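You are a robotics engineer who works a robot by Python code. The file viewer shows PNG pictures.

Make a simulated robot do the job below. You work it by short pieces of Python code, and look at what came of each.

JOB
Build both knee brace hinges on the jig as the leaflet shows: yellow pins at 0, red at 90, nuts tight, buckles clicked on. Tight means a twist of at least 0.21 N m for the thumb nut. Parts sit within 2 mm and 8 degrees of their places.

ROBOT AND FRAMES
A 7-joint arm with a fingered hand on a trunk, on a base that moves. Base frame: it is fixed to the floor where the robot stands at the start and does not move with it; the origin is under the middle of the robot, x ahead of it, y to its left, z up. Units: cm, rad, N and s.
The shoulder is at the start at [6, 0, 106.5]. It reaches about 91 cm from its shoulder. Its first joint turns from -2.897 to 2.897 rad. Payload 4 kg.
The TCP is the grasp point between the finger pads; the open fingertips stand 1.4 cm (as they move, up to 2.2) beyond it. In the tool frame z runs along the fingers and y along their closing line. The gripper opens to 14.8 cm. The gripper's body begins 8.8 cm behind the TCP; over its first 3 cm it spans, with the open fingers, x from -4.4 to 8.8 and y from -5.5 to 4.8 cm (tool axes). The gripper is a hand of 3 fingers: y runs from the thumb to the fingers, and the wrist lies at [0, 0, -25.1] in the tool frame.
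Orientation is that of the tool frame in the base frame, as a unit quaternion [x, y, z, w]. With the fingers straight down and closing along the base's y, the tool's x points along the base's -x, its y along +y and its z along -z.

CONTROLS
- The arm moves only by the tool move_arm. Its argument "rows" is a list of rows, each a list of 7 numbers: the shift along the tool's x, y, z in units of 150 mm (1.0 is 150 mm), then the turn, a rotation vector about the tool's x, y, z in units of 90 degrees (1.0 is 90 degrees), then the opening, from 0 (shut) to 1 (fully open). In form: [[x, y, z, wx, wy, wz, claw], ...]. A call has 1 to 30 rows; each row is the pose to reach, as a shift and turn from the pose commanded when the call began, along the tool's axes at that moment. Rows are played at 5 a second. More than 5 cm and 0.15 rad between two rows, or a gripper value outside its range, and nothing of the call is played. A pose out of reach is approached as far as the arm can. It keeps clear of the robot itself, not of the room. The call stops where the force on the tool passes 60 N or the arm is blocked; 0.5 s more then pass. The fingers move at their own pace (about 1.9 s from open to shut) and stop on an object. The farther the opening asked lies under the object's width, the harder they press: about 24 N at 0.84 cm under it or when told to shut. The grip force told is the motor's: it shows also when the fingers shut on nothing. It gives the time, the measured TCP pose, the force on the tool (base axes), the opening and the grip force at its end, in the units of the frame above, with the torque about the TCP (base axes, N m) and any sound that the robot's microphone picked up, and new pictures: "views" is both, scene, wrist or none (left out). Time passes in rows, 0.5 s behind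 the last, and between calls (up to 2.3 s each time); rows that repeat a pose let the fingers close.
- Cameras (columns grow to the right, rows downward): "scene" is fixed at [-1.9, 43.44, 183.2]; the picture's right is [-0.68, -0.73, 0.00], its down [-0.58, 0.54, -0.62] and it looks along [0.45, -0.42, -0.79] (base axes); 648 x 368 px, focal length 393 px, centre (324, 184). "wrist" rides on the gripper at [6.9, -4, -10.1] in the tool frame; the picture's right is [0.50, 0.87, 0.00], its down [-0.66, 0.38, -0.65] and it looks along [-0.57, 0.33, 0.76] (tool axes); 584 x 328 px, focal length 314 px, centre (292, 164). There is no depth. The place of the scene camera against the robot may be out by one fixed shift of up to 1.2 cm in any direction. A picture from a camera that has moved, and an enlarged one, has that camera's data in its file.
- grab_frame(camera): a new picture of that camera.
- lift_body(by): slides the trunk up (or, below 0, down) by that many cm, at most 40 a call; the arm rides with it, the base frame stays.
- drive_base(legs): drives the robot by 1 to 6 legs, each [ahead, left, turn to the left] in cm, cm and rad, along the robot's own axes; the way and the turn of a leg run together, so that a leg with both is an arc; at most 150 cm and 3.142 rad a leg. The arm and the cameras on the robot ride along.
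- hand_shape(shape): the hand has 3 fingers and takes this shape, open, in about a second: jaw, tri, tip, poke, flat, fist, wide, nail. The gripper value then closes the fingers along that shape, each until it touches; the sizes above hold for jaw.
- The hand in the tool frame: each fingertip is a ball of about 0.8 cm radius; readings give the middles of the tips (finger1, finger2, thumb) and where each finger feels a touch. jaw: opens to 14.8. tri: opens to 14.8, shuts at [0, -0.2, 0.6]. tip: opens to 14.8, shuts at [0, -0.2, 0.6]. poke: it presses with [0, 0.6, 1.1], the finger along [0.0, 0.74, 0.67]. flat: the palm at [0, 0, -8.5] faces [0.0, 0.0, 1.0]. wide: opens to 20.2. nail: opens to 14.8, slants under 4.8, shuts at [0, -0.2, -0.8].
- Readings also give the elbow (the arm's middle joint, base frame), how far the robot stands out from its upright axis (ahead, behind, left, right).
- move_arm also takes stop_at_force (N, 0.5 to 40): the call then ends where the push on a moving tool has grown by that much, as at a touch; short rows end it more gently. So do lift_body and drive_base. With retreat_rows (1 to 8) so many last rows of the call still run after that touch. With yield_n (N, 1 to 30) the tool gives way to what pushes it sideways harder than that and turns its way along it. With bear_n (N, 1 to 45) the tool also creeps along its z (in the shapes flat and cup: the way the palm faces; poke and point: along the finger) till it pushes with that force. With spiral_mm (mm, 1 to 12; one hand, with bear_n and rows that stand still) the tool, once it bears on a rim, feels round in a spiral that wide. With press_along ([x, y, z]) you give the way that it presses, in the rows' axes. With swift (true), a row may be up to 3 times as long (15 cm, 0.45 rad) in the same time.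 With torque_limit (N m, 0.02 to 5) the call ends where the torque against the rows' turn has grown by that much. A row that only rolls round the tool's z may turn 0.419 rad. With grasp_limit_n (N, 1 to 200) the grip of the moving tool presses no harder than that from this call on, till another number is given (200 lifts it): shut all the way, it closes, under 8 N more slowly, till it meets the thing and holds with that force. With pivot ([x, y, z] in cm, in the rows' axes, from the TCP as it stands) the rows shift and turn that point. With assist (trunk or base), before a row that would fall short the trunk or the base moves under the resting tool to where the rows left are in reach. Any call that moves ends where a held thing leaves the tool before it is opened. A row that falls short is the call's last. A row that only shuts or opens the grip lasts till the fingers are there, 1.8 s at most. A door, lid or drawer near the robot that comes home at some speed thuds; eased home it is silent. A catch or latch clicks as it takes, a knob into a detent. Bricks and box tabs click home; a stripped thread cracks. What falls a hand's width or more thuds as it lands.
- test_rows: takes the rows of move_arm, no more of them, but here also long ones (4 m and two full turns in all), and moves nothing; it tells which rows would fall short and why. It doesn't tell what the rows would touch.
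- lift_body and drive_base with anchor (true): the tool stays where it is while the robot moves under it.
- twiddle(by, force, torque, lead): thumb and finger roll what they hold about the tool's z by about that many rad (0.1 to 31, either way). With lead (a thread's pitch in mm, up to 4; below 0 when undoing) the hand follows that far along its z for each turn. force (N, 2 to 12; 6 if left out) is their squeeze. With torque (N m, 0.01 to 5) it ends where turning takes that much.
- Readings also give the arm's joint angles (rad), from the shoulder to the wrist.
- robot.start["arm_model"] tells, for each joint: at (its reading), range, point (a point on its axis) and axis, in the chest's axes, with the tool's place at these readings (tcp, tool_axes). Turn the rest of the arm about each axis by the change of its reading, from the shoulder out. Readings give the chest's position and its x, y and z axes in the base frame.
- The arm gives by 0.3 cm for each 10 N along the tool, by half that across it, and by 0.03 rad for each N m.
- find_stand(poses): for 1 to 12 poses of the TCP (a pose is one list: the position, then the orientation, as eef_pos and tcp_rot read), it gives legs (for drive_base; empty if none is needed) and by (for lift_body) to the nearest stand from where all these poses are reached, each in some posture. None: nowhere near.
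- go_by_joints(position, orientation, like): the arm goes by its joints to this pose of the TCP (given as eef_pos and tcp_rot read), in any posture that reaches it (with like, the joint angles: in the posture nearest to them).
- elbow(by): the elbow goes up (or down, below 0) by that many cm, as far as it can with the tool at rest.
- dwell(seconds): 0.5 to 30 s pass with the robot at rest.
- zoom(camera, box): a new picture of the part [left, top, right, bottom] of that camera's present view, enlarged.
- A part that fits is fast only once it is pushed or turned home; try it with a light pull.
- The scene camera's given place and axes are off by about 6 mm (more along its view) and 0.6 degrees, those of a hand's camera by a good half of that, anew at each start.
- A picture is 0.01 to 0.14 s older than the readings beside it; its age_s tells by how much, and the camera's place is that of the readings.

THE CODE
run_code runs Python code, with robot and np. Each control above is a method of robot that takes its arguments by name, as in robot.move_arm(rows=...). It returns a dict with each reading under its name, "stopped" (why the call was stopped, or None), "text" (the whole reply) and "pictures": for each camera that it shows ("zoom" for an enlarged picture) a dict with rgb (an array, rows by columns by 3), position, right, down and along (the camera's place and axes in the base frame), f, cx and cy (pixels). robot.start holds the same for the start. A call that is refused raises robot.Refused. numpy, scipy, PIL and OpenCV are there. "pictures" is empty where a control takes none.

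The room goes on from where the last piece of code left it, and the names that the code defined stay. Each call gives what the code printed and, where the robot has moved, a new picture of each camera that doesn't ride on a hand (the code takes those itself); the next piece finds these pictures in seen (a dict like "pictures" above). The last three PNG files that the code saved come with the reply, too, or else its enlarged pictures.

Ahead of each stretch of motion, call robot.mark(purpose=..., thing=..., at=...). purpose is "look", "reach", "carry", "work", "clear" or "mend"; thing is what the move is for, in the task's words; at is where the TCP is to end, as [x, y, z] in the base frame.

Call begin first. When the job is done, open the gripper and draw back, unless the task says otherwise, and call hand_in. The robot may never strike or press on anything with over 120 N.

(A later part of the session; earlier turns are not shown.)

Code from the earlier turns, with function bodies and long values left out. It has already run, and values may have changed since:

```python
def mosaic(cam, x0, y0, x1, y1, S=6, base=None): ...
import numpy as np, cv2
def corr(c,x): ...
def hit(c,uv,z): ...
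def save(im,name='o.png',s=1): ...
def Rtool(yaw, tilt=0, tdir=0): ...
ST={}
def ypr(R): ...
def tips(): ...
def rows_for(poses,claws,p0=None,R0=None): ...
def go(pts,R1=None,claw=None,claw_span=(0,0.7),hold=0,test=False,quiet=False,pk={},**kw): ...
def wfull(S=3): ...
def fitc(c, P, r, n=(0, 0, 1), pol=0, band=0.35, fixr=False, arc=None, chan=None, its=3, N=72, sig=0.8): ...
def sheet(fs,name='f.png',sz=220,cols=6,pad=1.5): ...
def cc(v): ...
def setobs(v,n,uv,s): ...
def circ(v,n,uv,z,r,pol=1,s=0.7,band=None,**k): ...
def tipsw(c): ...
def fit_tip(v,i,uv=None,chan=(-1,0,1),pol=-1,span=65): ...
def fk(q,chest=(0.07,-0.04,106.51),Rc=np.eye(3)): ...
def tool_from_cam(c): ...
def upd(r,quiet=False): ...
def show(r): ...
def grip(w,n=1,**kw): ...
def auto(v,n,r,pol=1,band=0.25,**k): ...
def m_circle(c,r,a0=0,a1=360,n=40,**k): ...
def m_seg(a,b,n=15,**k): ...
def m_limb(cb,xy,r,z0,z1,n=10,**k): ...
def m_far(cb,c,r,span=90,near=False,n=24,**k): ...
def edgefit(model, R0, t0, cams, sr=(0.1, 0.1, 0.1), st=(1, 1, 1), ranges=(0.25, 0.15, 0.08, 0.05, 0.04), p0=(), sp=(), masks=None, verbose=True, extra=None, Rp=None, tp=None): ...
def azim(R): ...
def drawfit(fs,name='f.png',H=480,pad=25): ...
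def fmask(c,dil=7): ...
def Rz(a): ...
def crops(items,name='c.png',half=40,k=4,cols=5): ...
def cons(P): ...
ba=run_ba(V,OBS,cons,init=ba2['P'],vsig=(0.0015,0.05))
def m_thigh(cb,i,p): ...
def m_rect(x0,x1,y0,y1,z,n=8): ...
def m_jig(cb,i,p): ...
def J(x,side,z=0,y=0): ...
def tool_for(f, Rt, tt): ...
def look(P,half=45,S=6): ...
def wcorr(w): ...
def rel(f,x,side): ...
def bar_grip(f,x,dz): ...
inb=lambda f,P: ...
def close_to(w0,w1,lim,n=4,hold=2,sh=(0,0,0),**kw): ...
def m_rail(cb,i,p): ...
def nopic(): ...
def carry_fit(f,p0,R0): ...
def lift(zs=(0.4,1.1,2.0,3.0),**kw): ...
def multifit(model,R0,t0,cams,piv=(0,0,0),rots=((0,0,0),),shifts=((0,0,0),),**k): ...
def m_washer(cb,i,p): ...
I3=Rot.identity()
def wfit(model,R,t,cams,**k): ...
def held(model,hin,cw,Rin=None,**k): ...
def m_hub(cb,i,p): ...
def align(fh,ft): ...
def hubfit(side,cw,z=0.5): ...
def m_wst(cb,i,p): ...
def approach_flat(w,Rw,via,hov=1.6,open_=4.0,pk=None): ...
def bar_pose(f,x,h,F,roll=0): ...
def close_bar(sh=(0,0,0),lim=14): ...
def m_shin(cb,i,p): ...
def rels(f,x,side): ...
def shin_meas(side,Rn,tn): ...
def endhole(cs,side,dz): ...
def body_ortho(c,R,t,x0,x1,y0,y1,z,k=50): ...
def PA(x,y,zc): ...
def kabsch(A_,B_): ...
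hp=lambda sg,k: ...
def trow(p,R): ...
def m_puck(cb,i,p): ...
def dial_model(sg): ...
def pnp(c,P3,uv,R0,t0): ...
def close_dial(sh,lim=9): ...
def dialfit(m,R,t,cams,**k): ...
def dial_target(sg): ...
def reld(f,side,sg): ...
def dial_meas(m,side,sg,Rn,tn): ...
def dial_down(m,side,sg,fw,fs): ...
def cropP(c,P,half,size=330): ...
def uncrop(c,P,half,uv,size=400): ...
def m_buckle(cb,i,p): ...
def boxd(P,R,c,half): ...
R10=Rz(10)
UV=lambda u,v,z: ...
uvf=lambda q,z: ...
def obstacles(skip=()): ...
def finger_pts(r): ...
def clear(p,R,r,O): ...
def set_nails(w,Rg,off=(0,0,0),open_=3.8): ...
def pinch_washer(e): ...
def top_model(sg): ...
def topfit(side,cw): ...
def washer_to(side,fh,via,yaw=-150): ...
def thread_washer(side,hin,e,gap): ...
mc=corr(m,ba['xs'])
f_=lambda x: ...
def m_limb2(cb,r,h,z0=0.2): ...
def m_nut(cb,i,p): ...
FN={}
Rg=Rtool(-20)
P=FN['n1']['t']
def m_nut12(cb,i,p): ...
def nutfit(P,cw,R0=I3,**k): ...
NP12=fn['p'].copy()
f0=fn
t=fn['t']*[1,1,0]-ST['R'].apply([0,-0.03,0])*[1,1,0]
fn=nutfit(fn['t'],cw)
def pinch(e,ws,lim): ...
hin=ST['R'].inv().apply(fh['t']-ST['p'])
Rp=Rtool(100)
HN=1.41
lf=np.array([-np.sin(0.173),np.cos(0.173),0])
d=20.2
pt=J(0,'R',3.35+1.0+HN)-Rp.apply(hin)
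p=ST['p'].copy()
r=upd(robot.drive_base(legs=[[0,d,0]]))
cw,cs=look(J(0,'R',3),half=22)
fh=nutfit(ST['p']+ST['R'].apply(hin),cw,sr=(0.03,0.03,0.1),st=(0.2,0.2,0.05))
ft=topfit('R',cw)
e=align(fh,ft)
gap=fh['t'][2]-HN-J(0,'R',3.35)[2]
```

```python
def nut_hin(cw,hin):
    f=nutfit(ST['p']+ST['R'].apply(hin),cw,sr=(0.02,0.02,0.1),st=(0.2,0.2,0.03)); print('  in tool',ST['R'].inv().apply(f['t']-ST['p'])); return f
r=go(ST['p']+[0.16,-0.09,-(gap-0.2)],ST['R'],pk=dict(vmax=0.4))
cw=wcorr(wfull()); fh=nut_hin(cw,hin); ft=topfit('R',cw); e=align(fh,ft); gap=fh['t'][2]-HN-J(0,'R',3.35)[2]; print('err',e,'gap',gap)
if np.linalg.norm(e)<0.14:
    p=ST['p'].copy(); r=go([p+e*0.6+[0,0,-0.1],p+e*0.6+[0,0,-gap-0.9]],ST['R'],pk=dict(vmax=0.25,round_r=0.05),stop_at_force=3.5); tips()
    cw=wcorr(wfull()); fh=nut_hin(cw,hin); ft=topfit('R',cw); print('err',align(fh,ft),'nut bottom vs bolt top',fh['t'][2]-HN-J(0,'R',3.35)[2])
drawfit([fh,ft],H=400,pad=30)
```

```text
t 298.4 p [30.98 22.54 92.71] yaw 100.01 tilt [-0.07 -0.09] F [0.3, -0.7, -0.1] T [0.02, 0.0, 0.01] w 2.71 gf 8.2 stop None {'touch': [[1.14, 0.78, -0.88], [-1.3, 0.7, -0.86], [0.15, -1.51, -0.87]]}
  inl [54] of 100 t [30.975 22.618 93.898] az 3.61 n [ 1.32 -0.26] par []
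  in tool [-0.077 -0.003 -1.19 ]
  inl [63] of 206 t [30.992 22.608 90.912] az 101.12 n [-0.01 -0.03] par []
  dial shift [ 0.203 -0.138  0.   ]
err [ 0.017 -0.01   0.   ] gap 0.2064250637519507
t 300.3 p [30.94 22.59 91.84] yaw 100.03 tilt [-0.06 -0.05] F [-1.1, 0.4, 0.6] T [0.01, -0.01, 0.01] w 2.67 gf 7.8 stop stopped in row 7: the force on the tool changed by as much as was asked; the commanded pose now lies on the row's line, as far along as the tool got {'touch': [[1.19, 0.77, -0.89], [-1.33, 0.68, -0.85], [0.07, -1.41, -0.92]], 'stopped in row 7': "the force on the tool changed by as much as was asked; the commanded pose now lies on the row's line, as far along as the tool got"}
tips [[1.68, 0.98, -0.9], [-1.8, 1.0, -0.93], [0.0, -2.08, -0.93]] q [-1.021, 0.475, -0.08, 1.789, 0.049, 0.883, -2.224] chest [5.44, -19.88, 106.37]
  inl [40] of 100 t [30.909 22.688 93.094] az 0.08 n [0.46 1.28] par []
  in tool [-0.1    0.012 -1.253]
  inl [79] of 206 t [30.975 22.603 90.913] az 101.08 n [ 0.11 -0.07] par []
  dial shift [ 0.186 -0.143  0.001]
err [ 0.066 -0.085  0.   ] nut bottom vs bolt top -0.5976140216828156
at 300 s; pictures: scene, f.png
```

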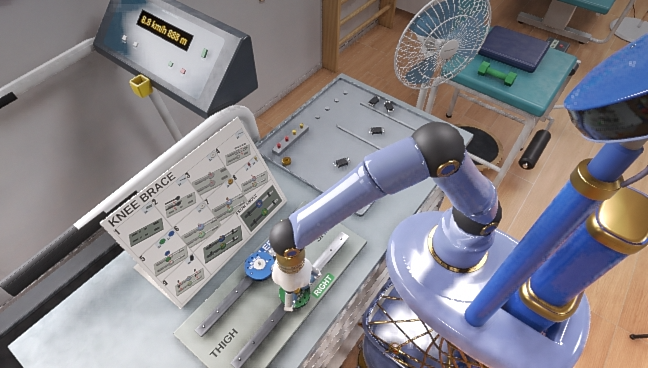

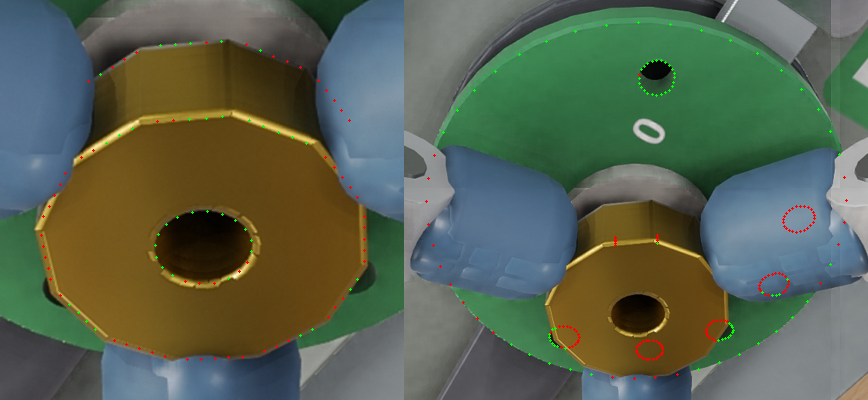

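```python
robot.mark(purpose='work',thing='nut',at=list(ST['p']-[0,0,0.38]))
z_top0=fh['t'][2]
r=upd(robot.twiddle(by=26,force=7,torque=0.3,lead=1.25)); print(r['text'][:700]); tips()
cw=wcorr(wfull()); fl=nutfit(np.r_[fh['t'][:2],fh['t'][2]-0.3],cw,st=(0.05,0.05,0.3)); ft=topfit('R',cw)
drawfit([fl,ft],H=400,pad=30)
```

```text
t 364.4 p [30.78 22.68 91.36] yaw 149.2 tilt [-0.12  0.62] F [0.7, -0.2, -1.0] T [0.0, 0.03, -0.01] w 3.73 gf 0.1 stop None {'mean force': [-0.32, -0.16, -0.56], 'fingers rolled': 21.118, 'strokes': 7}
clock: 364.4
eef_pos: [30.76, 22.64, 91.41]
tcp_rot: [0.964, -0.265, -0.003, -0.005]
wrist_force: [0.7, -0.2, -1.0]
mean force: [-0.32, -0.16, -0.56]
wrist_torque: [0.0, 0.03, -0.01]
grip_width: 3.73
gripper_force: 0.1
shape: nail
fingertips: [[2.27, 1.31, -0.78], [-2.26, 1.32, -0.91], [-0.03, -2.64, -0.92]]
joint angles: [-1.37, 0.531, -0.536, 1.801, 0.347, 0.894, 2.96]
elbow: [13.64, 0.84, 134.06]
trunk travel left (down, up): [-49.9, 9.1]
robot x, y, heading: [5.49, -19.95, 0.173]
stands out: [43.1, 31.1, 43.9, 31.6]
chest position: [5.45, -19.87, 106.36]
chest axes: [[0.9848, 0.1738, 0.0], [-0.1738, 0.9848, -0.0002], [0.0, 0.0002, 1.0]]
fingers rolled: 21.118
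strokes: 7
tips [[2.27, 1.31, -0.78], [-2.26, 1.32, -0.91], [-0.03, -2.64, -0.92]] q [-1.37, 0.531, -0.536, 1.801, 0.347, 0.894, 2.96] chest [5.45, -19.87, 106.36]
  inl [43] of 100 t [30.862 22.733 92.756] az -7.84 n [-0.02 -0.02] par []
  inl [93] of 206 t [30.912 22.714 90.913] az 101.16 n [0.01 0.06] par []
  dial shift [ 0.124 -0.032  0.001]
at 364 s; pictures: scene, f.png
```

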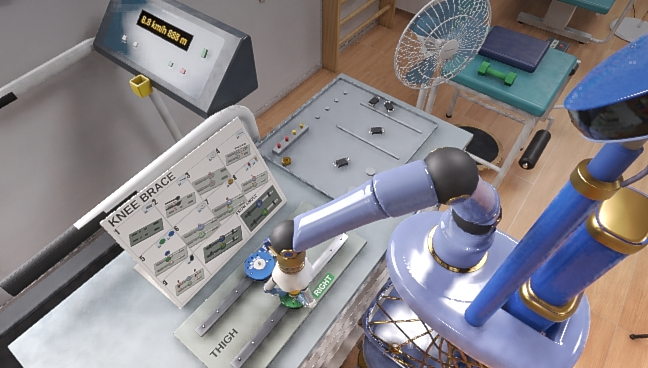

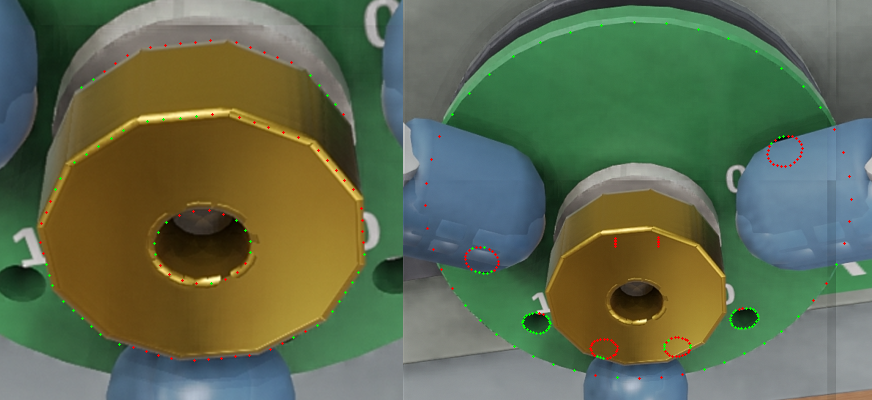

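```python
def roll_rows(total,step,claw,dz=0,sh=(0,0)):
    n=int(np.ceil(abs(total)/step)); out=[]
    for k in range(1,n+1):
        f=k/n; c=claw(f) if callable(claw) else claw
        out.append([sh[0]*f/15,sh[1]*f/15,dz*f/15,0,0,total*f/(np.pi/2),c])
    return out
def nut_state(side,R0=None):
    cw=wcorr(wfull()); ft=topfit(side,cw); f=nutfit(ft['t']+[0,0,1.85],cw,st=(0.03,0.03,0.3)); print('  nut top over dial %.3f az %.1f'%(f['t'][2]-ft['t'][2],azim(f['R'])%30)); return f,ft
e=ST['R'].inv().apply(fl['t']-ST['p']); print(e)
a0=azim(fl['R'])%30; print('az',a0)
y0=ypr(ST['R'])[0]
back=170+((a0+15)-(y0+170+30))%30   # fingers on the flats
print(back)
r=upd(robot.move_arm(rows=roll_rows(-np.radians(back),0.41,3.8/14.8))); ST['claw']=3.8/14.8
fl,ft=nut_state('R'); e=ST['R'].inv().apply(fl['t']-ST['p']); print(e)
r=pinch(e*0.7,[3.3,2.9,2.55,2.55,0,0],12)
y1=ypr(ST['R'])[0]
r=upd(robot.move_arm(rows=roll_rows(3.0,0.12,0,dz=0.06),torque_limit=0.28)); tips(); print('turned',(y1-ypr(ST['R'])[0])%360)
fl2,ft=nut_state('R'); drawfit([fl,fl2],H=400,pad=100)
```

```text
[ 0.031 -0.098 -1.401]
az 22.159188871008624
187.95918887100862
t 366.6 p [30.85 22.67 91.28] yaw -22.87 tilt [-0.17  0.66] F [-0.7, -0.2, -0.3] T [-0.03, 0.0, 0.0] w 3.73 gf 0.1 stop None 
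  inl [94] of 206 t [30.816 22.658 90.909] az 101.30 n [0.21 0.03] par []
  dial shift [ 0.027 -0.088 -0.003]
  inl [58] of 100 t [30.949 22.685 92.582] az 20.35 n [ 0.03 -0.  ] par []
  nut top over dial 1.673 az 20.3
[-0.078  0.068 -1.299]
t 368.3 p [30.91 22.68 91.2 ] yaw -22.88 tilt [-0.17  0.66] F [0.1, 0.8, 0.3] T [-0.02, 0.0, 0.04] w 2.83 gf 12.1 stop None {'mean force': [-0.13, 0.65, -0.31], 'touch': [[1.23, 0.61, -1.0], [-1.32, 0.66, -0.96], [0.01, -1.48, -0.97]]}
tips [[1.75, 1.08, -1.12], [-1.83, 1.0, -0.94], [0.02, -2.03, -1.0]] q [-0.784, 0.483, 0.218, 1.805, -0.124, 0.857, 0.063] chest [5.46, -19.86, 106.36]
t 373.6 p [30.85 22.71 91.22] yaw 165.27 tilt [-0.19  0.54] F [0.1, -0.5, 1.3] T [0.01, -0.02, 0.02] w 2.84 gf 12.2 stop None {'touch': [[1.12, 0.7, -0.97], [-1.29, 0.84, -0.97], [-0.03, -1.55, -0.99]]}
tips [[1.75, 1.08, -1.12], [-1.65, 1.07, -1.03], [0.02, -1.97, -0.98]] q [-1.323, 0.524, -0.475, 1.799, 0.309, 0.885, 2.709] chest [5.44, -19.89, 106.4]
turned 171.85
  inl [87] of 206 t [30.908 22.733 90.913] az 101.09 n [0.06 0.09] par []
  dial shift [ 0.12  -0.013  0.001]
  inl [42] of 100 t [30.933 22.786 92.766] az 1.62 n [0.06 0.02] par []
  nut top over dial 1.854 az 1.6
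at 374 s; pictures: scene, f.png
```

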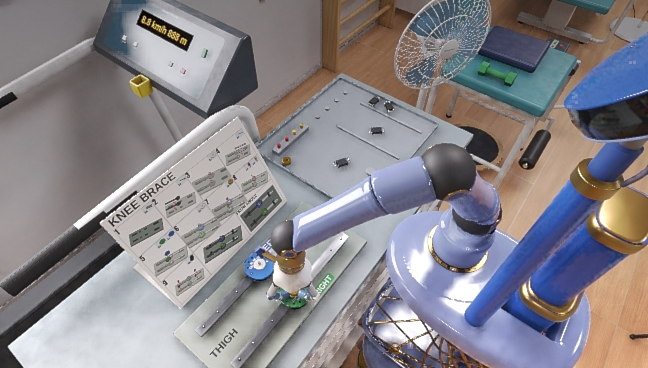

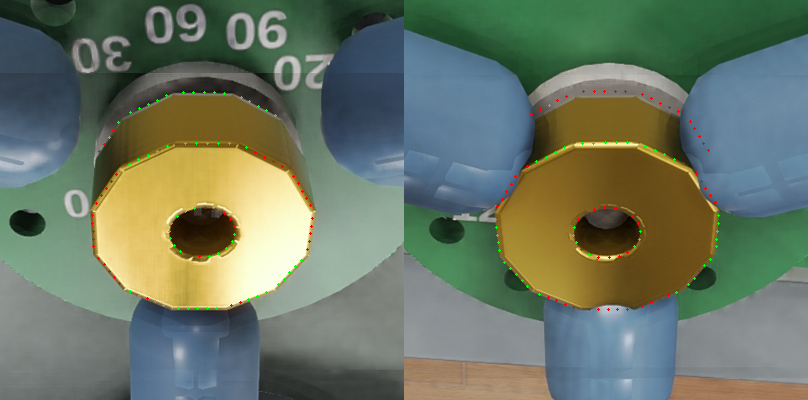

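```python
cw,cs=look(J(0,'R',3),half=16); c1=corr(mosaic('scene',340,165,400,205,S=6),ba['xs'])
z=robot.zoom(camera='wrist',box=[251,108,348,163])['pictures']['zoom']
save(z['rgb'],'b.png',1.8)
save(np.hstack([cropP(cs,J(0,'R',3),4,500),cropP(c1,FN['n1']['t'],4,500),cropP(mc,hit(mc,[843,430],100),2,500)]),'a.png',1)
```

```text
at 374 s; pictures: b.png, a.png
```

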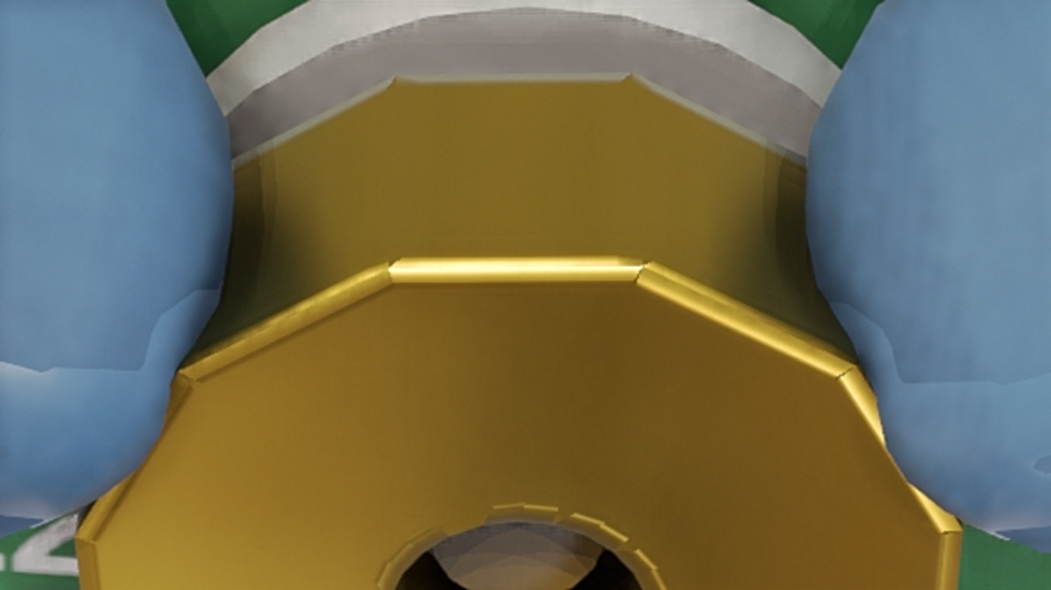

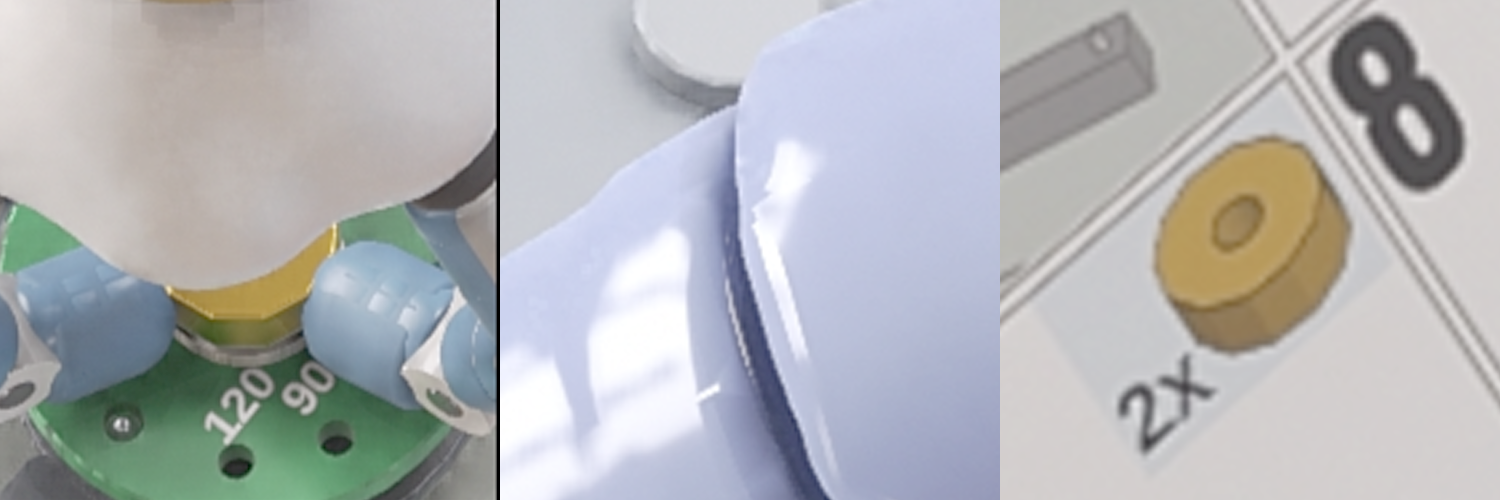

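```python
def q7(): return ST['r']['joint angles'][6]
def wind_back(ang,dz=0):
    n=int(np.ceil(ang/0.41)); rows=[[0,0,0,0,0,0,3.8/14.8]]+roll_rows(-ang,0.41,3.8/14.8,dz=dz)
    r=upd(robot.move_arm(rows=rows)); ST['claw']=3.8/14.8; return r
def stroke(ang,lim=10,tq=0.12,step=0.3,e=(0,0),lead=0.125):
    s=np.array([e[0],e[1]])/15
    rows=[[*s,0,0,0,0,w_/14.8] for w_ in (3.1,2.6,2.6,0)]+[[s[0],s[1]]+r_[2:] for r_ in roll_rows(ang,step,0,dz=lead*ang/2/np.pi)]
    y1=ypr(ST['R'])[0]; r=upd(robot.move_arm(rows=rows,grasp_limit_n=lim,torque_limit=tq)); ST['claw']=0
    print('turned',(y1-ypr(ST['R'])[0])%360,'q7',q7()); return r
r=wind_back(np.radians(330))
fl,ft=nut_state('R'); e=ST['R'].inv().apply(fl['t']-ST['p']); print(e,q7())
r=stroke(np.radians(300),e=e[:2]*0.4); tips()
fl2,ft=nut_state('R'); drawfit([fl,fl2],H=400,pad=100)
```

```text
t 378.1 p [30.79 22.74 91.13] yaw 135.56 tilt [-0.07  0.66] F [-0.6, -0.7, -1.4] T [0.02, -0.02, 0.0] w 3.7 gf 0.1 stop None 
  inl [93] of 206 t [30.952 22.714 90.908] az 101.12 n [-0.28  0.14] par []
  dial shift [ 0.163 -0.032 -0.003]
  inl [48] of 100 t [30.917 22.751 92.694] az 1.00 n [0.02 0.05] par []
  nut top over dial 1.785 az 1.0
[ 0.069 -0.103 -1.564] -2.361
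t 383.8 p [30.9  22.56 91.14] yaw -164.09 tilt [-0.23  0.53] F [-0.1, -0.5, 1.4] T [0.0, 0.0, 0.19] w 2.83 gf 10.0 stop stopped in row 22: the torque grew by the amount asked; the commanded pose is now the measured one {'touch': [[1.14, 0.7, -1.03], [-1.36, 0.7, -1.01], [0.12, -1.62, -1.01]], 'stopped in row 22': 'the torque grew by the amount asked; the commanded pose is now the measured one'}
turned 299.65 q7 2.25
tips [[1.75, 0.95, -0.95], [-1.63, 1.0, -1.01], [-0.03, -2.25, -0.85]] q [-1.206, 0.499, -0.325, 1.803, 0.213, 0.866, 2.25] chest [5.45, -19.89, 106.38]
  inl [64] of 206 t [30.883 22.682 90.913] az 100.79 n [0.16 0.08] par []
  dial shift [ 0.095 -0.064  0.002]
  inl [37] of 100 t [30.869 22.711 92.707] az 5.36 n [0.02 0.03] par []
  nut top over dial 1.794 az 5.4
at 384 s; pictures: scene, f.png
```

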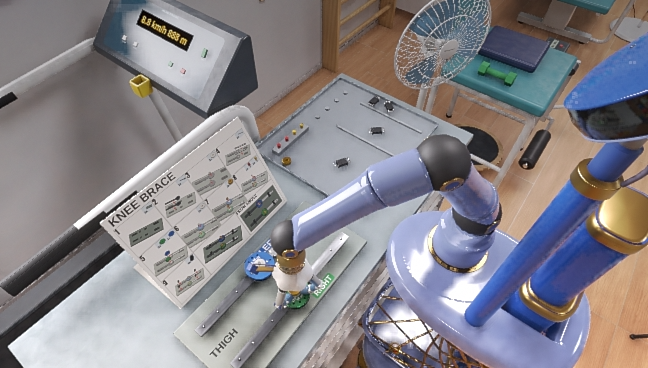

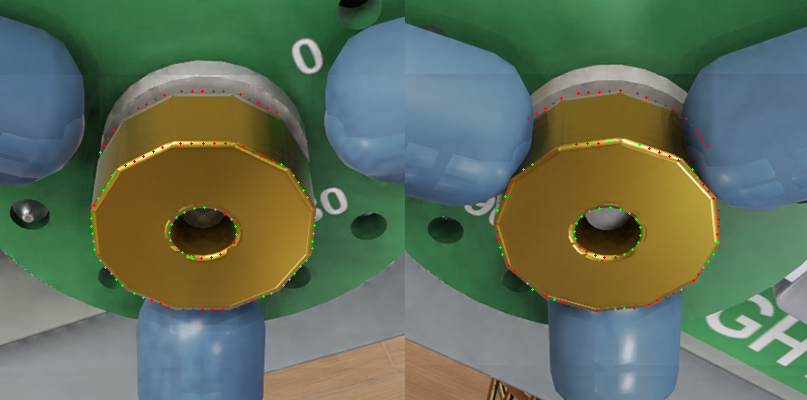

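```python
y1=ypr(ST['R'])[0]
r=upd(robot.move_arm(rows=roll_rows(0.6,0.04,0),grasp_limit_n=16,torque_limit=0.13)); tips(); print('turned',(y1-ypr(ST['R'])[0])%360)
fl3,ft=nut_state('R'); drawfit([fl2,fl3],H=400,pad=100)
```

```text
t 388.8 p [30.88 22.67 91.15] yaw 161.49 tilt [-0.28  0.56] F [-1.0, -1.0, -0.3] T [-0.06, 0.01, 0.15] w 2.75 gf 16.3 stop None {'touch': [[1.15, 0.7, -0.94], [-1.32, 0.52, -1.0], [-0.06, -1.49, -0.98]]}
tips [[1.74, 1.03, -0.93], [-1.67, 0.81, -1.12], [0.01, -2.12, -1.03]] q [-1.311, 0.52, -0.459, 1.803, 0.3, 0.88, 2.782] chest [5.44, -19.88, 106.38]
turned 34.41999999999996
  inl [43] of 206 t [30.873 22.745 90.912] az 100.61 n [0.04 0.05] par []
  dial shift [ 0.085 -0.001  0.   ]
  inl [38] of 100 t [30.93  22.755 92.688] az -3.69 n [0.03 0.  ] par []
  nut top over dial 1.776 az 26.3
at 389 s; pictures: scene, f.png
```

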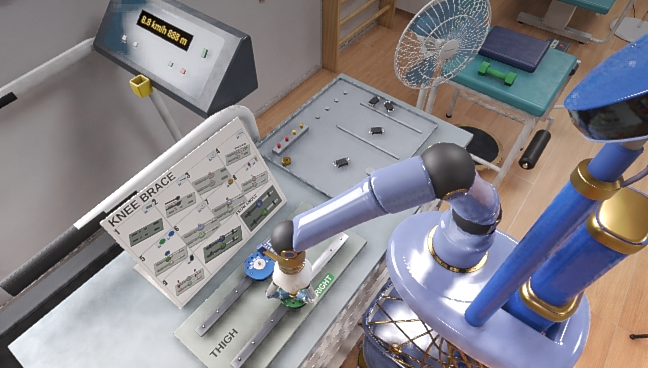

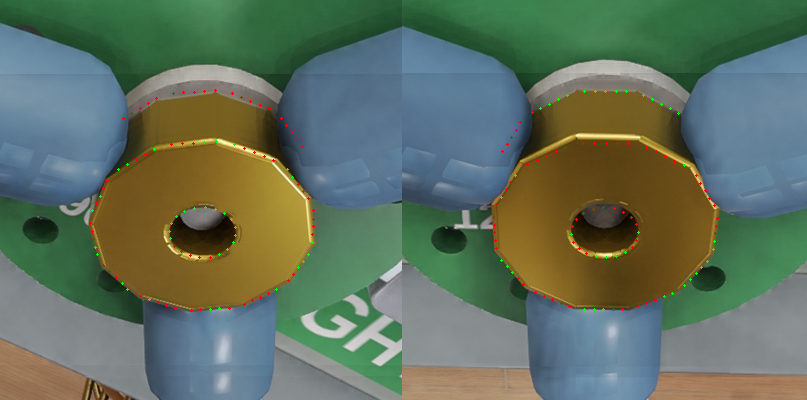

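```python
def topview(c,P,half=0.8,n=480):
    xs=np.linspace(-half,half,n); X,Y=np.meshgrid(xs,xs[::-1]); Q=np.stack([X+P[0],Y+P[1],0*X+P[2]],-1).reshape(-1,3)
    d=Q-np.array(c['position']); zc=d@np.array(c['along']); u=c['cx']+c['f']*(d@np.array(c['right']))/zc; v=c['cy']+c['f']*(d@np.array(c['down']))/zc
    im=cv2.remap(c['rgb'],u.reshape(n,n).astype(np.float32),v.reshape(n,n).astype(np.float32),cv2.INTER_CUBIC); return ((im/255.)**0.7*255).astype(np.uint8)
print(fl.keys(), type(fl['vis'][0][0]))
ims=[topview(f_['vis'][0][0],f_['t'],half=0.75) for f_ in (fl,fl2,fl3)]
save(np.hstack(ims),'a.png',1)
z=robot.zoom(camera='wrist',box=[251,135,348,190])['pictures']['zoom']
save(z['rgb'],'b.png',2)
```

```text
dict_keys(['R', 't', 'p', 'sd', 'vis', 'n']) <class 'dict'>
at 389 s; pictures: a.png, b.png
```

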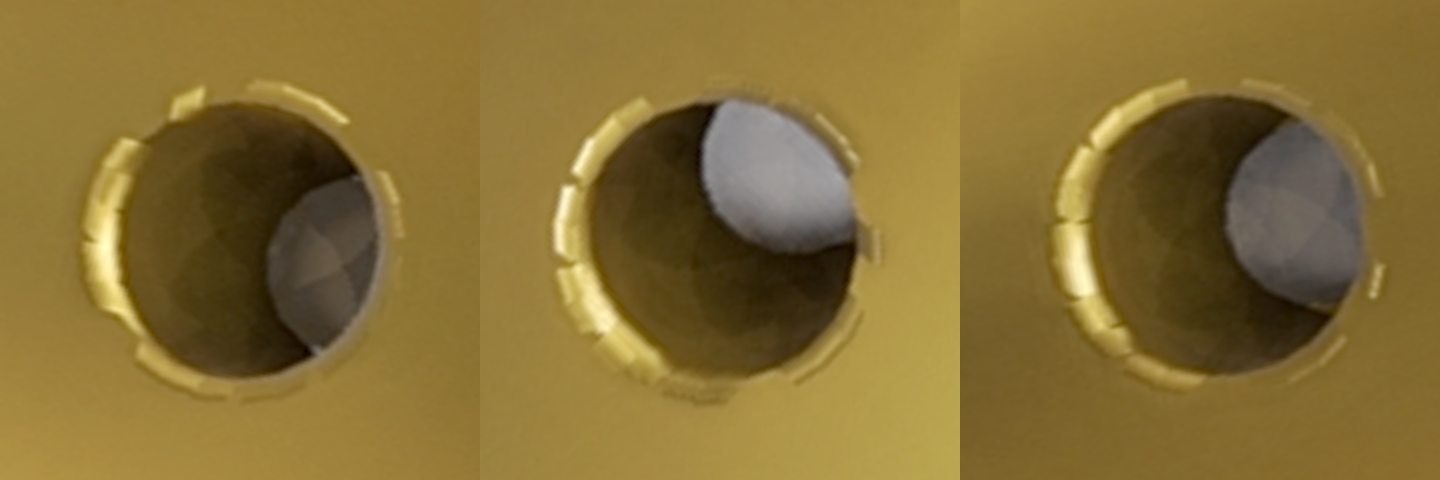

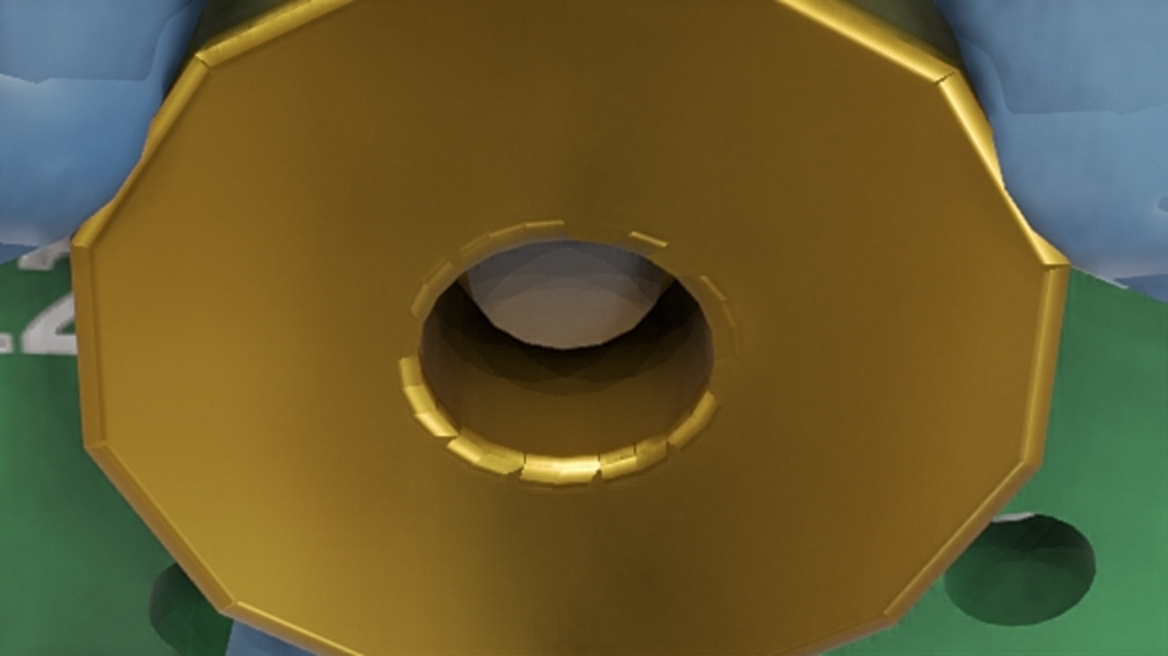

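```python
r=wind_back(np.radians(84))
fl,ft=nut_state('R'); e=ST['R'].inv().apply(fl['t']-ST['p']); print(e,q7())
r=pinch(e*0.5,[3.1,2.6,2.6,0,0],200)
y1=ypr(ST['R'])[0]
r=upd(robot.move_arm(rows=roll_rows(1.2,0.1,0),torque_limit=0.3)); tips(); print('turned',(y1-ypr(ST['R'])[0])%360)
fl2,ft=nut_state('R'); drawfit([fl,fl2],H=400,pad=100)
save(np.hstack([topview(f_['vis'][0][0],f_['t'],half=0.75) for f_ in (fl3,fl,fl2)]),'a.png',1)
```

```text
t 391.1 p [30.98 22.59 91.14] yaw -114.55 tilt [-0.1   0.57] F [-0.3, 0.5, -0.7] T [-0.04, 0.01, 0.01] w 3.78 gf 0.0 stop None 
  inl [126] of 206 t [30.878 22.728 90.914] az 100.69 n [-0.02  0.18] par []
  dial shift [ 0.089 -0.018  0.002]
  inl [47] of 100 t [30.908 22.655 92.563] az -4.14 n [ 0.01 -0.01] par []
  nut top over dial 1.650 az 25.9
[ 0.038 -0.1   -1.425] 1.489
t 392.8 p [30.91 22.7  91.08] yaw -114.54 tilt [-0.14  0.64] F [1.2, -0.5, 0.9] T [0.02, 0.03, 0.06] w 2.68 gf 17.1 stop None {'mean force': [1.44, -0.45, 0.57], 'touch': [[1.25, 0.64, -1.01], [-1.2, 0.77, -1.01], [0.11, -1.53, -1.0]]}
tips [[1.66, 0.97, -1.07], [-1.62, 1.04, -0.99], [0.08, -2.05, -0.88]] q [-1.049, 0.483, -0.12, 1.803, 0.084, 0.852, 1.489] chest [5.47, -19.88, 106.38]
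t 394.9 p [31.02 22.7  91.07] yaw -150.01 tilt [-0.41  0.84] F [1.4, -2.1, 0.5] T [0.02, 0.04, 0.36] w 2.39 gf 24.4 stop stopped in row 7: the torque grew by the amount asked; the commanded pose is now the measured one {'touch': [[1.09, 0.58, -1.12], [-1.08, 0.94, -1.1], [-0.05, -1.69, -0.94]], 'stopped in row 7': 'the torque grew by the amount asked; the commanded pose is now the measured one'}
tips [[1.42, 0.72, -1.22], [-1.17, 1.29, -1.06], [0.08, -1.93, -1.02]] q [-1.148, 0.494, -0.255, 1.803, 0.175, 0.857, 2.033] chest [5.47, -19.9, 106.38]
turned 35.469999999999985
  inl [83] of 206 t [30.859 22.76  90.912] az 99.86 n [-0.13  0.03] par []
  dial shift [0.071 0.014 0.001]
  inl [36] of 100 t [30.791 22.815 92.718] az 18.80 n [-0.01  0.02] par []
  nut top over dial 1.806 az 18.8
at 395 s; pictures: scene, f.png, a.png
```

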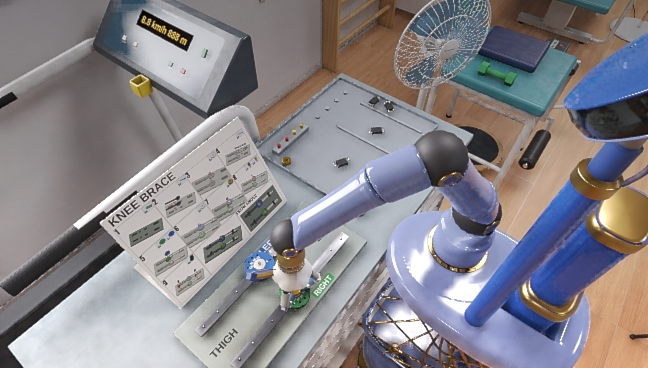

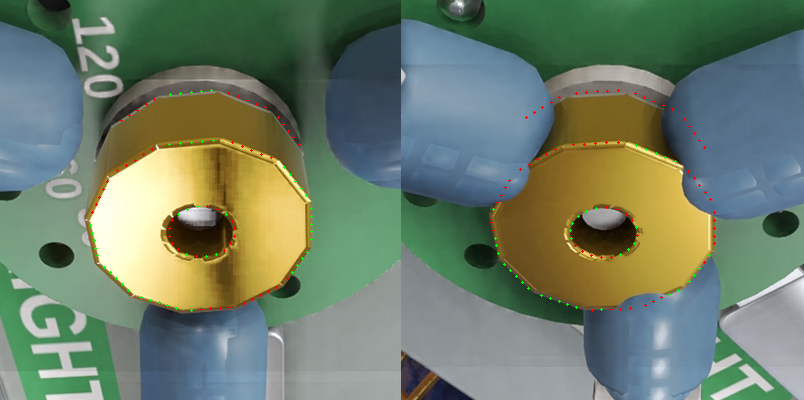

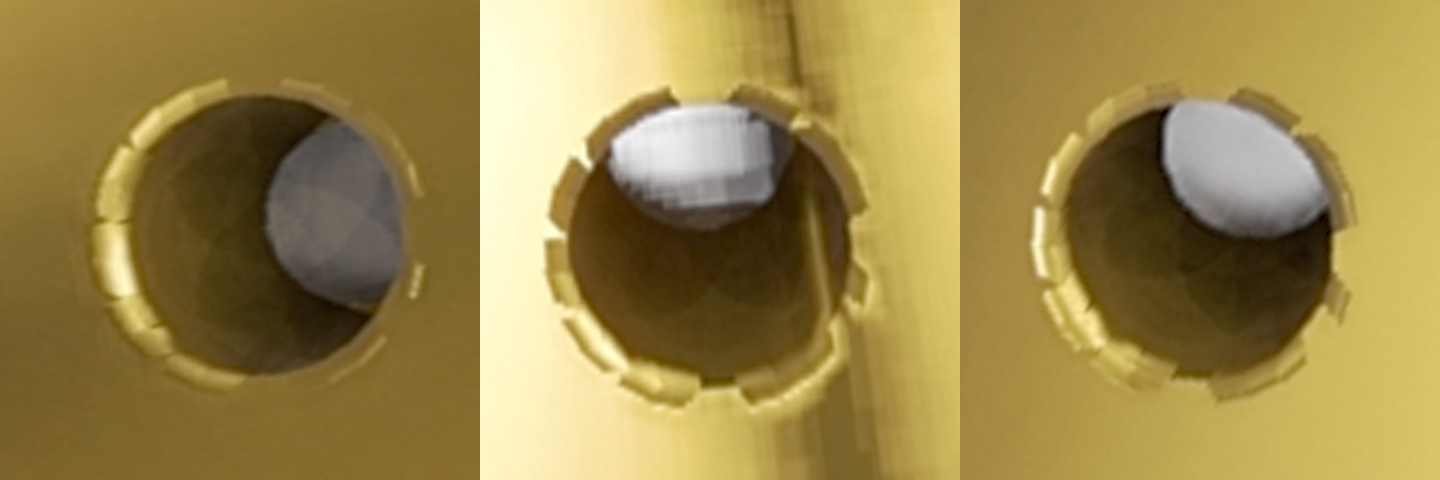

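```python
robot.mark(purpose='clear',thing='nut',at=list(ST['p']+[0,0,5]))
r=upd(robot.move_arm(rows=[[0,0,0,0,0,-0.08,3.2/14.8],[0,0,0,0,0,-0.12,3.8/14.8]]),quiet=True); ST['claw']=3.8/14.8
fl3,ft=nut_state('R'); 
Rg=Rtool(10); P=FN['n2']['t']; p=ST['p'].copy()
robot.mark(purpose='reach',thing='nut',at=list(np.r_[P[:2],86.55]))
r=go([p+[0,0,5.5],[46,-5,96],np.r_[P[:2],93]+[-1.5,-1,0],np.r_[P[:2],88.5]],Rg,pk=dict(vmax=4.0,round_r=3.5,rot_span=(0.05,0.9)),hold=1)
cw=wcorr(wfull()); fn=nutfit(P,cw); print(fn['t']-P, ST['R'].inv().apply(fn['t']-ST['p']))
drawfit([fl3,fn],H=400,pad=150); save(cw['rgb'],'c.png',0.6)
```

```text
inl [81] of 206 t [30.93  22.813 90.909] az 100.67 n [-0.13 -0.26] par []
  dial shift [ 0.141  0.067 -0.003]
  inl [40] of 100 t [30.873 22.785 92.578] az 8.88 n [-0.   -0.03] par []
  nut top over dial 1.669 az 8.9
t 401.3 p [68.54 -4.88 88.8 ] yaw 10.36 tilt [0.31 0.04] F [0.1, -0.1, 0.3] T [0.02, -0.05, 0.0] w 3.79 gf 0.0 stop None 
  inl [43] of 100 t [68.386 -5.081 87.85 ] az 12.44 n [-0.    0.02] par []
[ 0.056 -0.108 -0.   ] [ 0.189 -0.171  0.947]
at 401 s; pictures: scene, f.png, c.png
```

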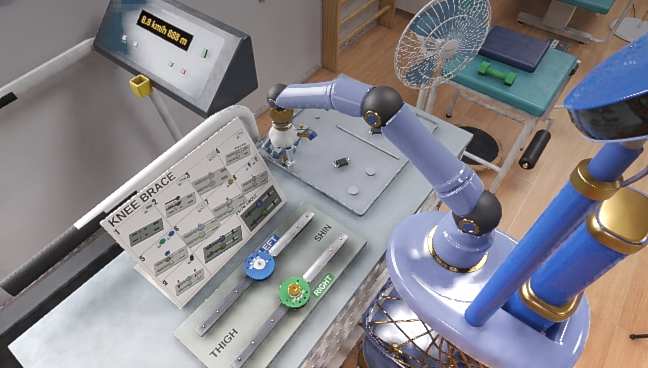

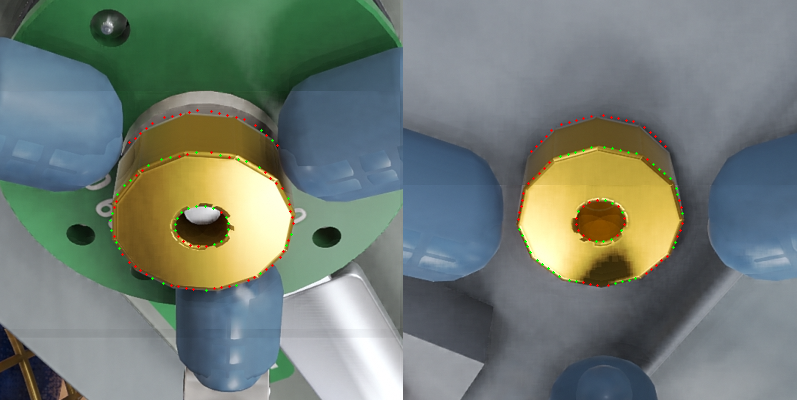

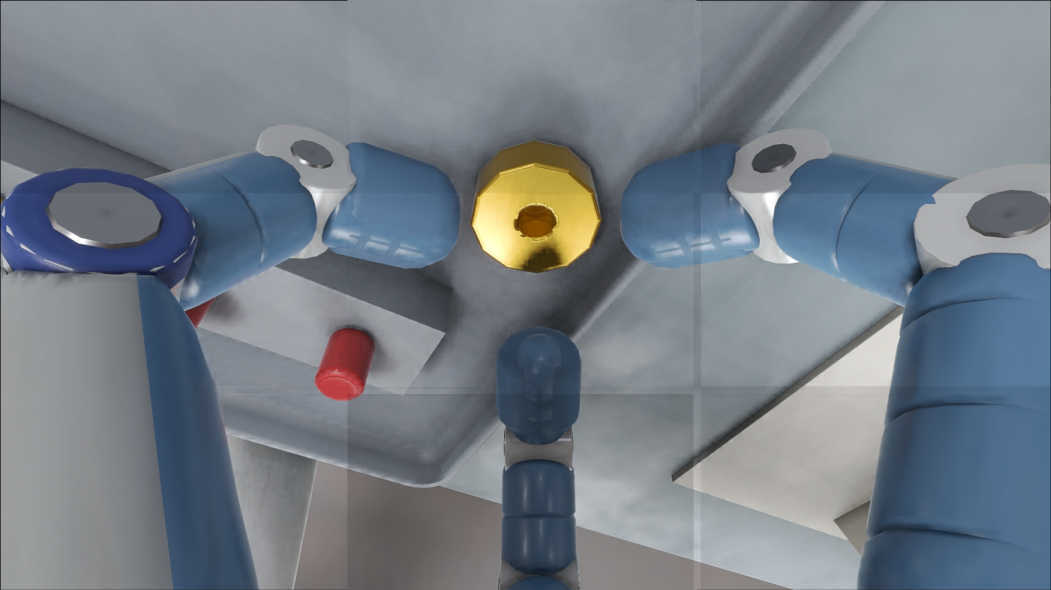

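```python
t=(fn['t']+[-0.02,0.03,0])*[1,1,0]-ST['R'].apply([0,-0.03,0])*[1,1,0]
r=go([t+[0,0,87.9],t+[0,0,86.55]],Rg,pk=dict(vmax=0.6,round_r=0.2),stop_at_force=3); tips()
cw=wcorr(wfull()); fn=nutfit(fn['t'],cw); e=ST['R'].inv().apply(fn['t']-ST['p']); print(e)
if abs(ST['p'][2]-86.55)<0.2 and np.hypot(*e[:2])<0.3:
    r=pinch(e,[3.4,3.1,2.8,2.55,2.55,0,0,0],8)
    r=lift((0.3,0.8,1.5,2.2))
    cw=wcorr(wfull()); fh=nutfit(ST['p']+ST['R'].apply([0,-0.05,e[2]]),cw,sr=(0.05,0.05,0.1),st=(0.3,0.3,0.2)); print(ST['R'].inv().apply(fh['t']-ST['p']))
    drawfit([fn,fh],H=400,pad=100)
else: drawfit([fn],H=400,pad=100)
```

```text
t 403.0 p [68.23 -5.05 87.13] yaw 9.79 tilt [0.12 0.14] F [-0.4, -0.8, 2.7] T [0.05, 0.08, 0.04] w 3.81 gf 0.1 stop stopped in row 6: the force on the tool changed by as much as was asked; the commanded pose now lies on the row's line, as far along as the tool got {'touch': [[4.15, 2.69, -0.74], None, None], 'stopped in row 6': "the force on the tool changed by as much as was asked; the commanded pose now lies on the row's line, as far along as the tool got"}
tips [[2.31, 1.27, -0.82], [-2.32, 1.37, -0.88], [-0.06, -2.66, -0.84]] q [-0.079, 0.885, -0.028, 1.203, 0.026, 1.052, -1.518] chest [5.45, -19.89, 106.36]
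  inl [50] of 100 t [68.487 -4.958 87.849] az 11.99 n [-0.04 -0.02] par []
[-0.271  0.051 -0.72 ]
at 403 s; pictures: scene, f.png
```

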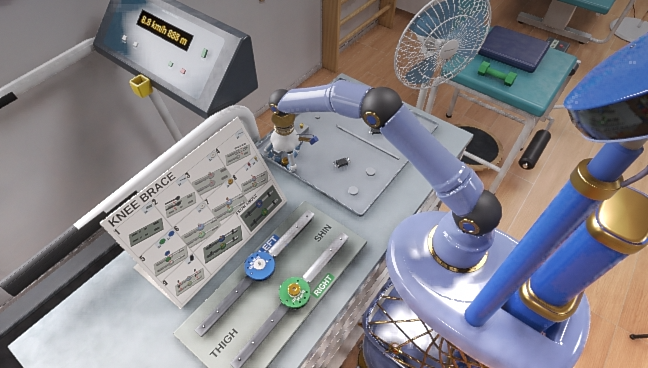

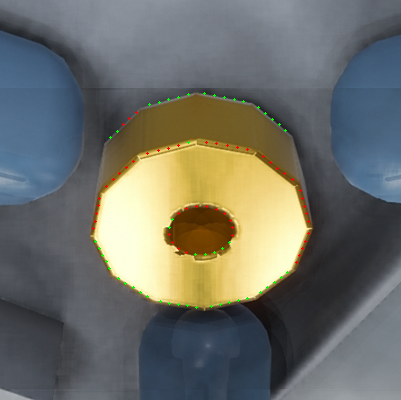

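```python
p=ST['p'].copy(); q=p+UV(-0.3,-1.3,0.03)
robot.mark(purpose='mend',thing='nut',at=list(np.r_[q[:2],86.55]))
ps=[p+UV(0.1,-0.1,0.1),p+UV(0.1,-0.3,0.1),p+UV(0,-0.6,0.08),p+UV(-0.15,-0.95,0.05),q,np.r_[q[:2],86.9],np.r_[q[:2],86.7],np.r_[q[:2],86.55]]
r=upd(robot.move_arm(rows=rows_for([(x,Rg) for x in ps],[3.4/14.8]*len(ps)),stop_at_force=4)); ST['claw']=3.4/14.8; tips()
cw=wcorr(wfull()); fn=nutfit(np.r_[ST['p'][:2],87.85]+UV(0,0.2,0),cw,shifts=[(0,0,0),(0,0.2,0),(0.15,0,0)]); e=ST['R'].inv().apply(fn['t']-ST['p']); print(e)
drawfit([fn],H=400,pad=200)
```

```text
t 404.9 p [68.17 -6.42 86.56] yaw 9.78 tilt [-0.29 -0.28] F [0.6, -0.4, 0.1] T [-0.01, -0.02, 0.0] w 3.43 gf 0.0 stop None 
tips [[2.14, 1.33, -0.85], [-2.21, 1.31, -0.88], [0.04, -2.54, -0.78]] q [-0.058, 0.887, -0.028, 1.213, 0.021, 1.047, -1.538] chest [5.47, -19.88, 106.36]
  inl [40] of 100 t [68.101 -5.719 87.849] az 7.16 n [0.02 0.01] par []
[-0.043  0.697 -1.291]
at 405 s; pictures: scene, f.png
```

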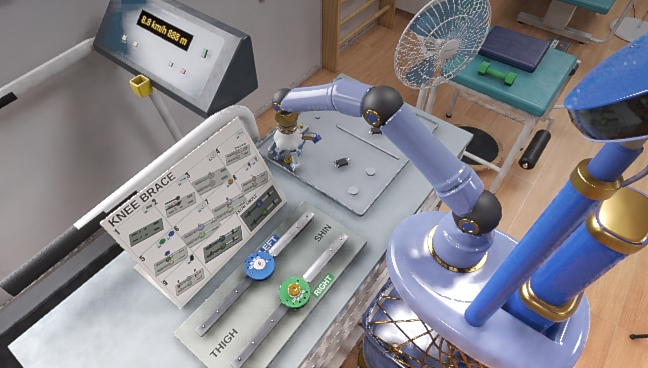

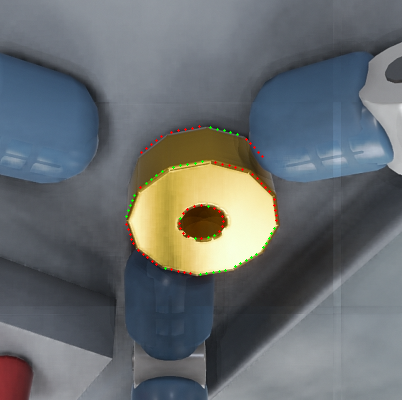

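```python
robot.mark(purpose='reach',thing='nut',at=list(ST['p']))
r=pinch([0,0.4,0],[3.4,3.2,3.0,2.85,2.7,2.55,2.55,0,0,0],8)
r=lift((0.3,0.8,1.5,2.2))
cw=wcorr(wfull()); fh=nutfit(ST['p']+ST['R'].apply([0,-0.03,-1.25]),cw,sr=(0.05,0.05,0.1),st=(0.3,0.3,0.2)); print(ST['R'].inv().apply(fh['t']-ST['p']))
drawfit([fh],H=400,pad=100)
```

```text
t 407.2 p [68.16 -6.07 86.4 ] yaw 9.78 tilt [-0.22 -0.3 ] F [-1.2, -0.1, -0.5] T [-0.02, -0.01, 0.02] w 2.78 gf 7.4 stop None {'mean force': [-0.08, 0.18, -0.19], 'touch': [[1.42, 0.81, -0.91], [-1.29, 0.81, -0.88], [0.12, -1.42, -0.95]]}
tips [[1.93, 1.03, -0.97], [-1.68, 0.92, -0.87], [-0.04, -2.09, -0.93]] q [-0.063, 0.888, -0.028, 1.211, 0.021, 1.045, -1.532] chest [5.47, -19.88, 106.36]
t 408.4 p [68.14 -6.05 88.64] yaw 9.79 tilt [-0.18 -0.27] F [0.4, 0.5, 0.2] T [-0.03, 0.02, 0.01] w 2.76 gf 7.7 stop None {'touch': [[1.38, 0.77, -0.86], [-1.28, 0.72, -0.92], [0.05, -1.39, -1.09]]}
tips [[1.93, 1.03, -0.97], [-1.68, 0.92, -0.87], [-0.04, -2.09, -0.93]] q [-0.063, 0.857, -0.026, 1.199, 0.017, 1.089, -1.529] chest [5.47, -19.87, 106.36]
  inl [70] of 100 t [68.207 -5.832 89.86 ] az 7.46 n [ 1.1 -0.1] par []
[-0.094  0.2   -1.223]
at 408 s; pictures: scene, f.png
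```

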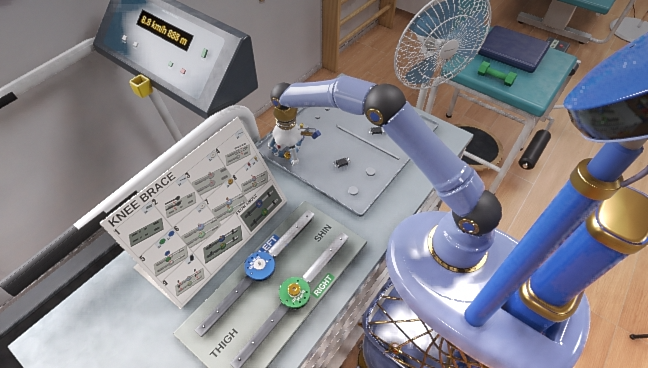

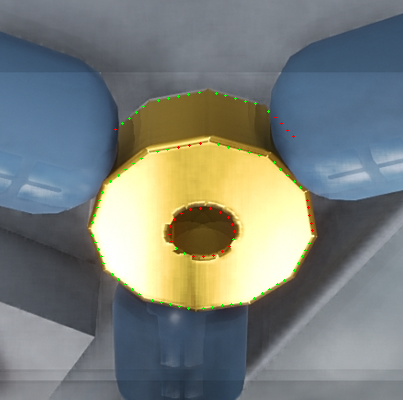

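```python
hin=ST['R'].inv().apply(fh['t']-ST['p']); Rp=Rtool(150)
pt=J(0,'L',3.35+0.9+HN)+[0.06,-0.06,0]-Rp.apply(hin); print(pt, trow(pt,Rp))
robot.mark(purpose='carry',thing='nut',at=list(pt-[0,0,1.5]))
p=ST['p'].copy()
r=go([p+[-1.5,-0.5,4.5],[47,-4,95.5],pt+[1,-6,1.0],pt],Rp,pk=dict(vmax=3.4,round_r=5),hold=1); tips()
cw,cs=look(J(0,'L',3),half=22)
fh=nut_hin(cw,hin); ft=topfit('L',cw); e=align(fh,ft); gap=fh['t'][2]-HN-J(0,'L',3.35)[2]; print('err',e,'gap',gap)
drawfit([fh,ft],H=400,pad=30); save(cs['rgb'],'s.png',2)
```

```text
[42.849 24.89  93.369] every row is in reach
t 413.3 p [42.51 24.56 93.45] yaw 150.16 tilt [0.03 0.1 ] F [0.0, 0.3, -0.6] T [-0.03, 0.02, -0.01] w 2.81 gf 7.9 stop None {'touch': [[1.37, 0.83, -0.96], [-1.38, 0.81, -0.91], [0.07, -1.43, -0.99]]}
tips [[1.91, 0.98, -0.96], [-1.68, 0.92, -0.87], [-0.04, -2.09, -0.93]] q [-0.414, 0.716, 0.565, 1.422, -0.403, 1.115, -2.972] chest [5.46, -19.87, 106.33]
  inl [54] of 100 t [42.35  24.458 94.711] az 26.73 n [1.34 0.67] par []
  in tool [-0.09   0.162 -1.261]
  inl [118] of 206 t [42.563 24.743 90.911] az 98.97 n [-0.    0.04] par []
  dial shift [-0.044 -0.08  -0.001]
err [0.213 0.286 0.   ] gap 1.019879174109235
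at 413 s; pictures: scene, f.png, s.png
```

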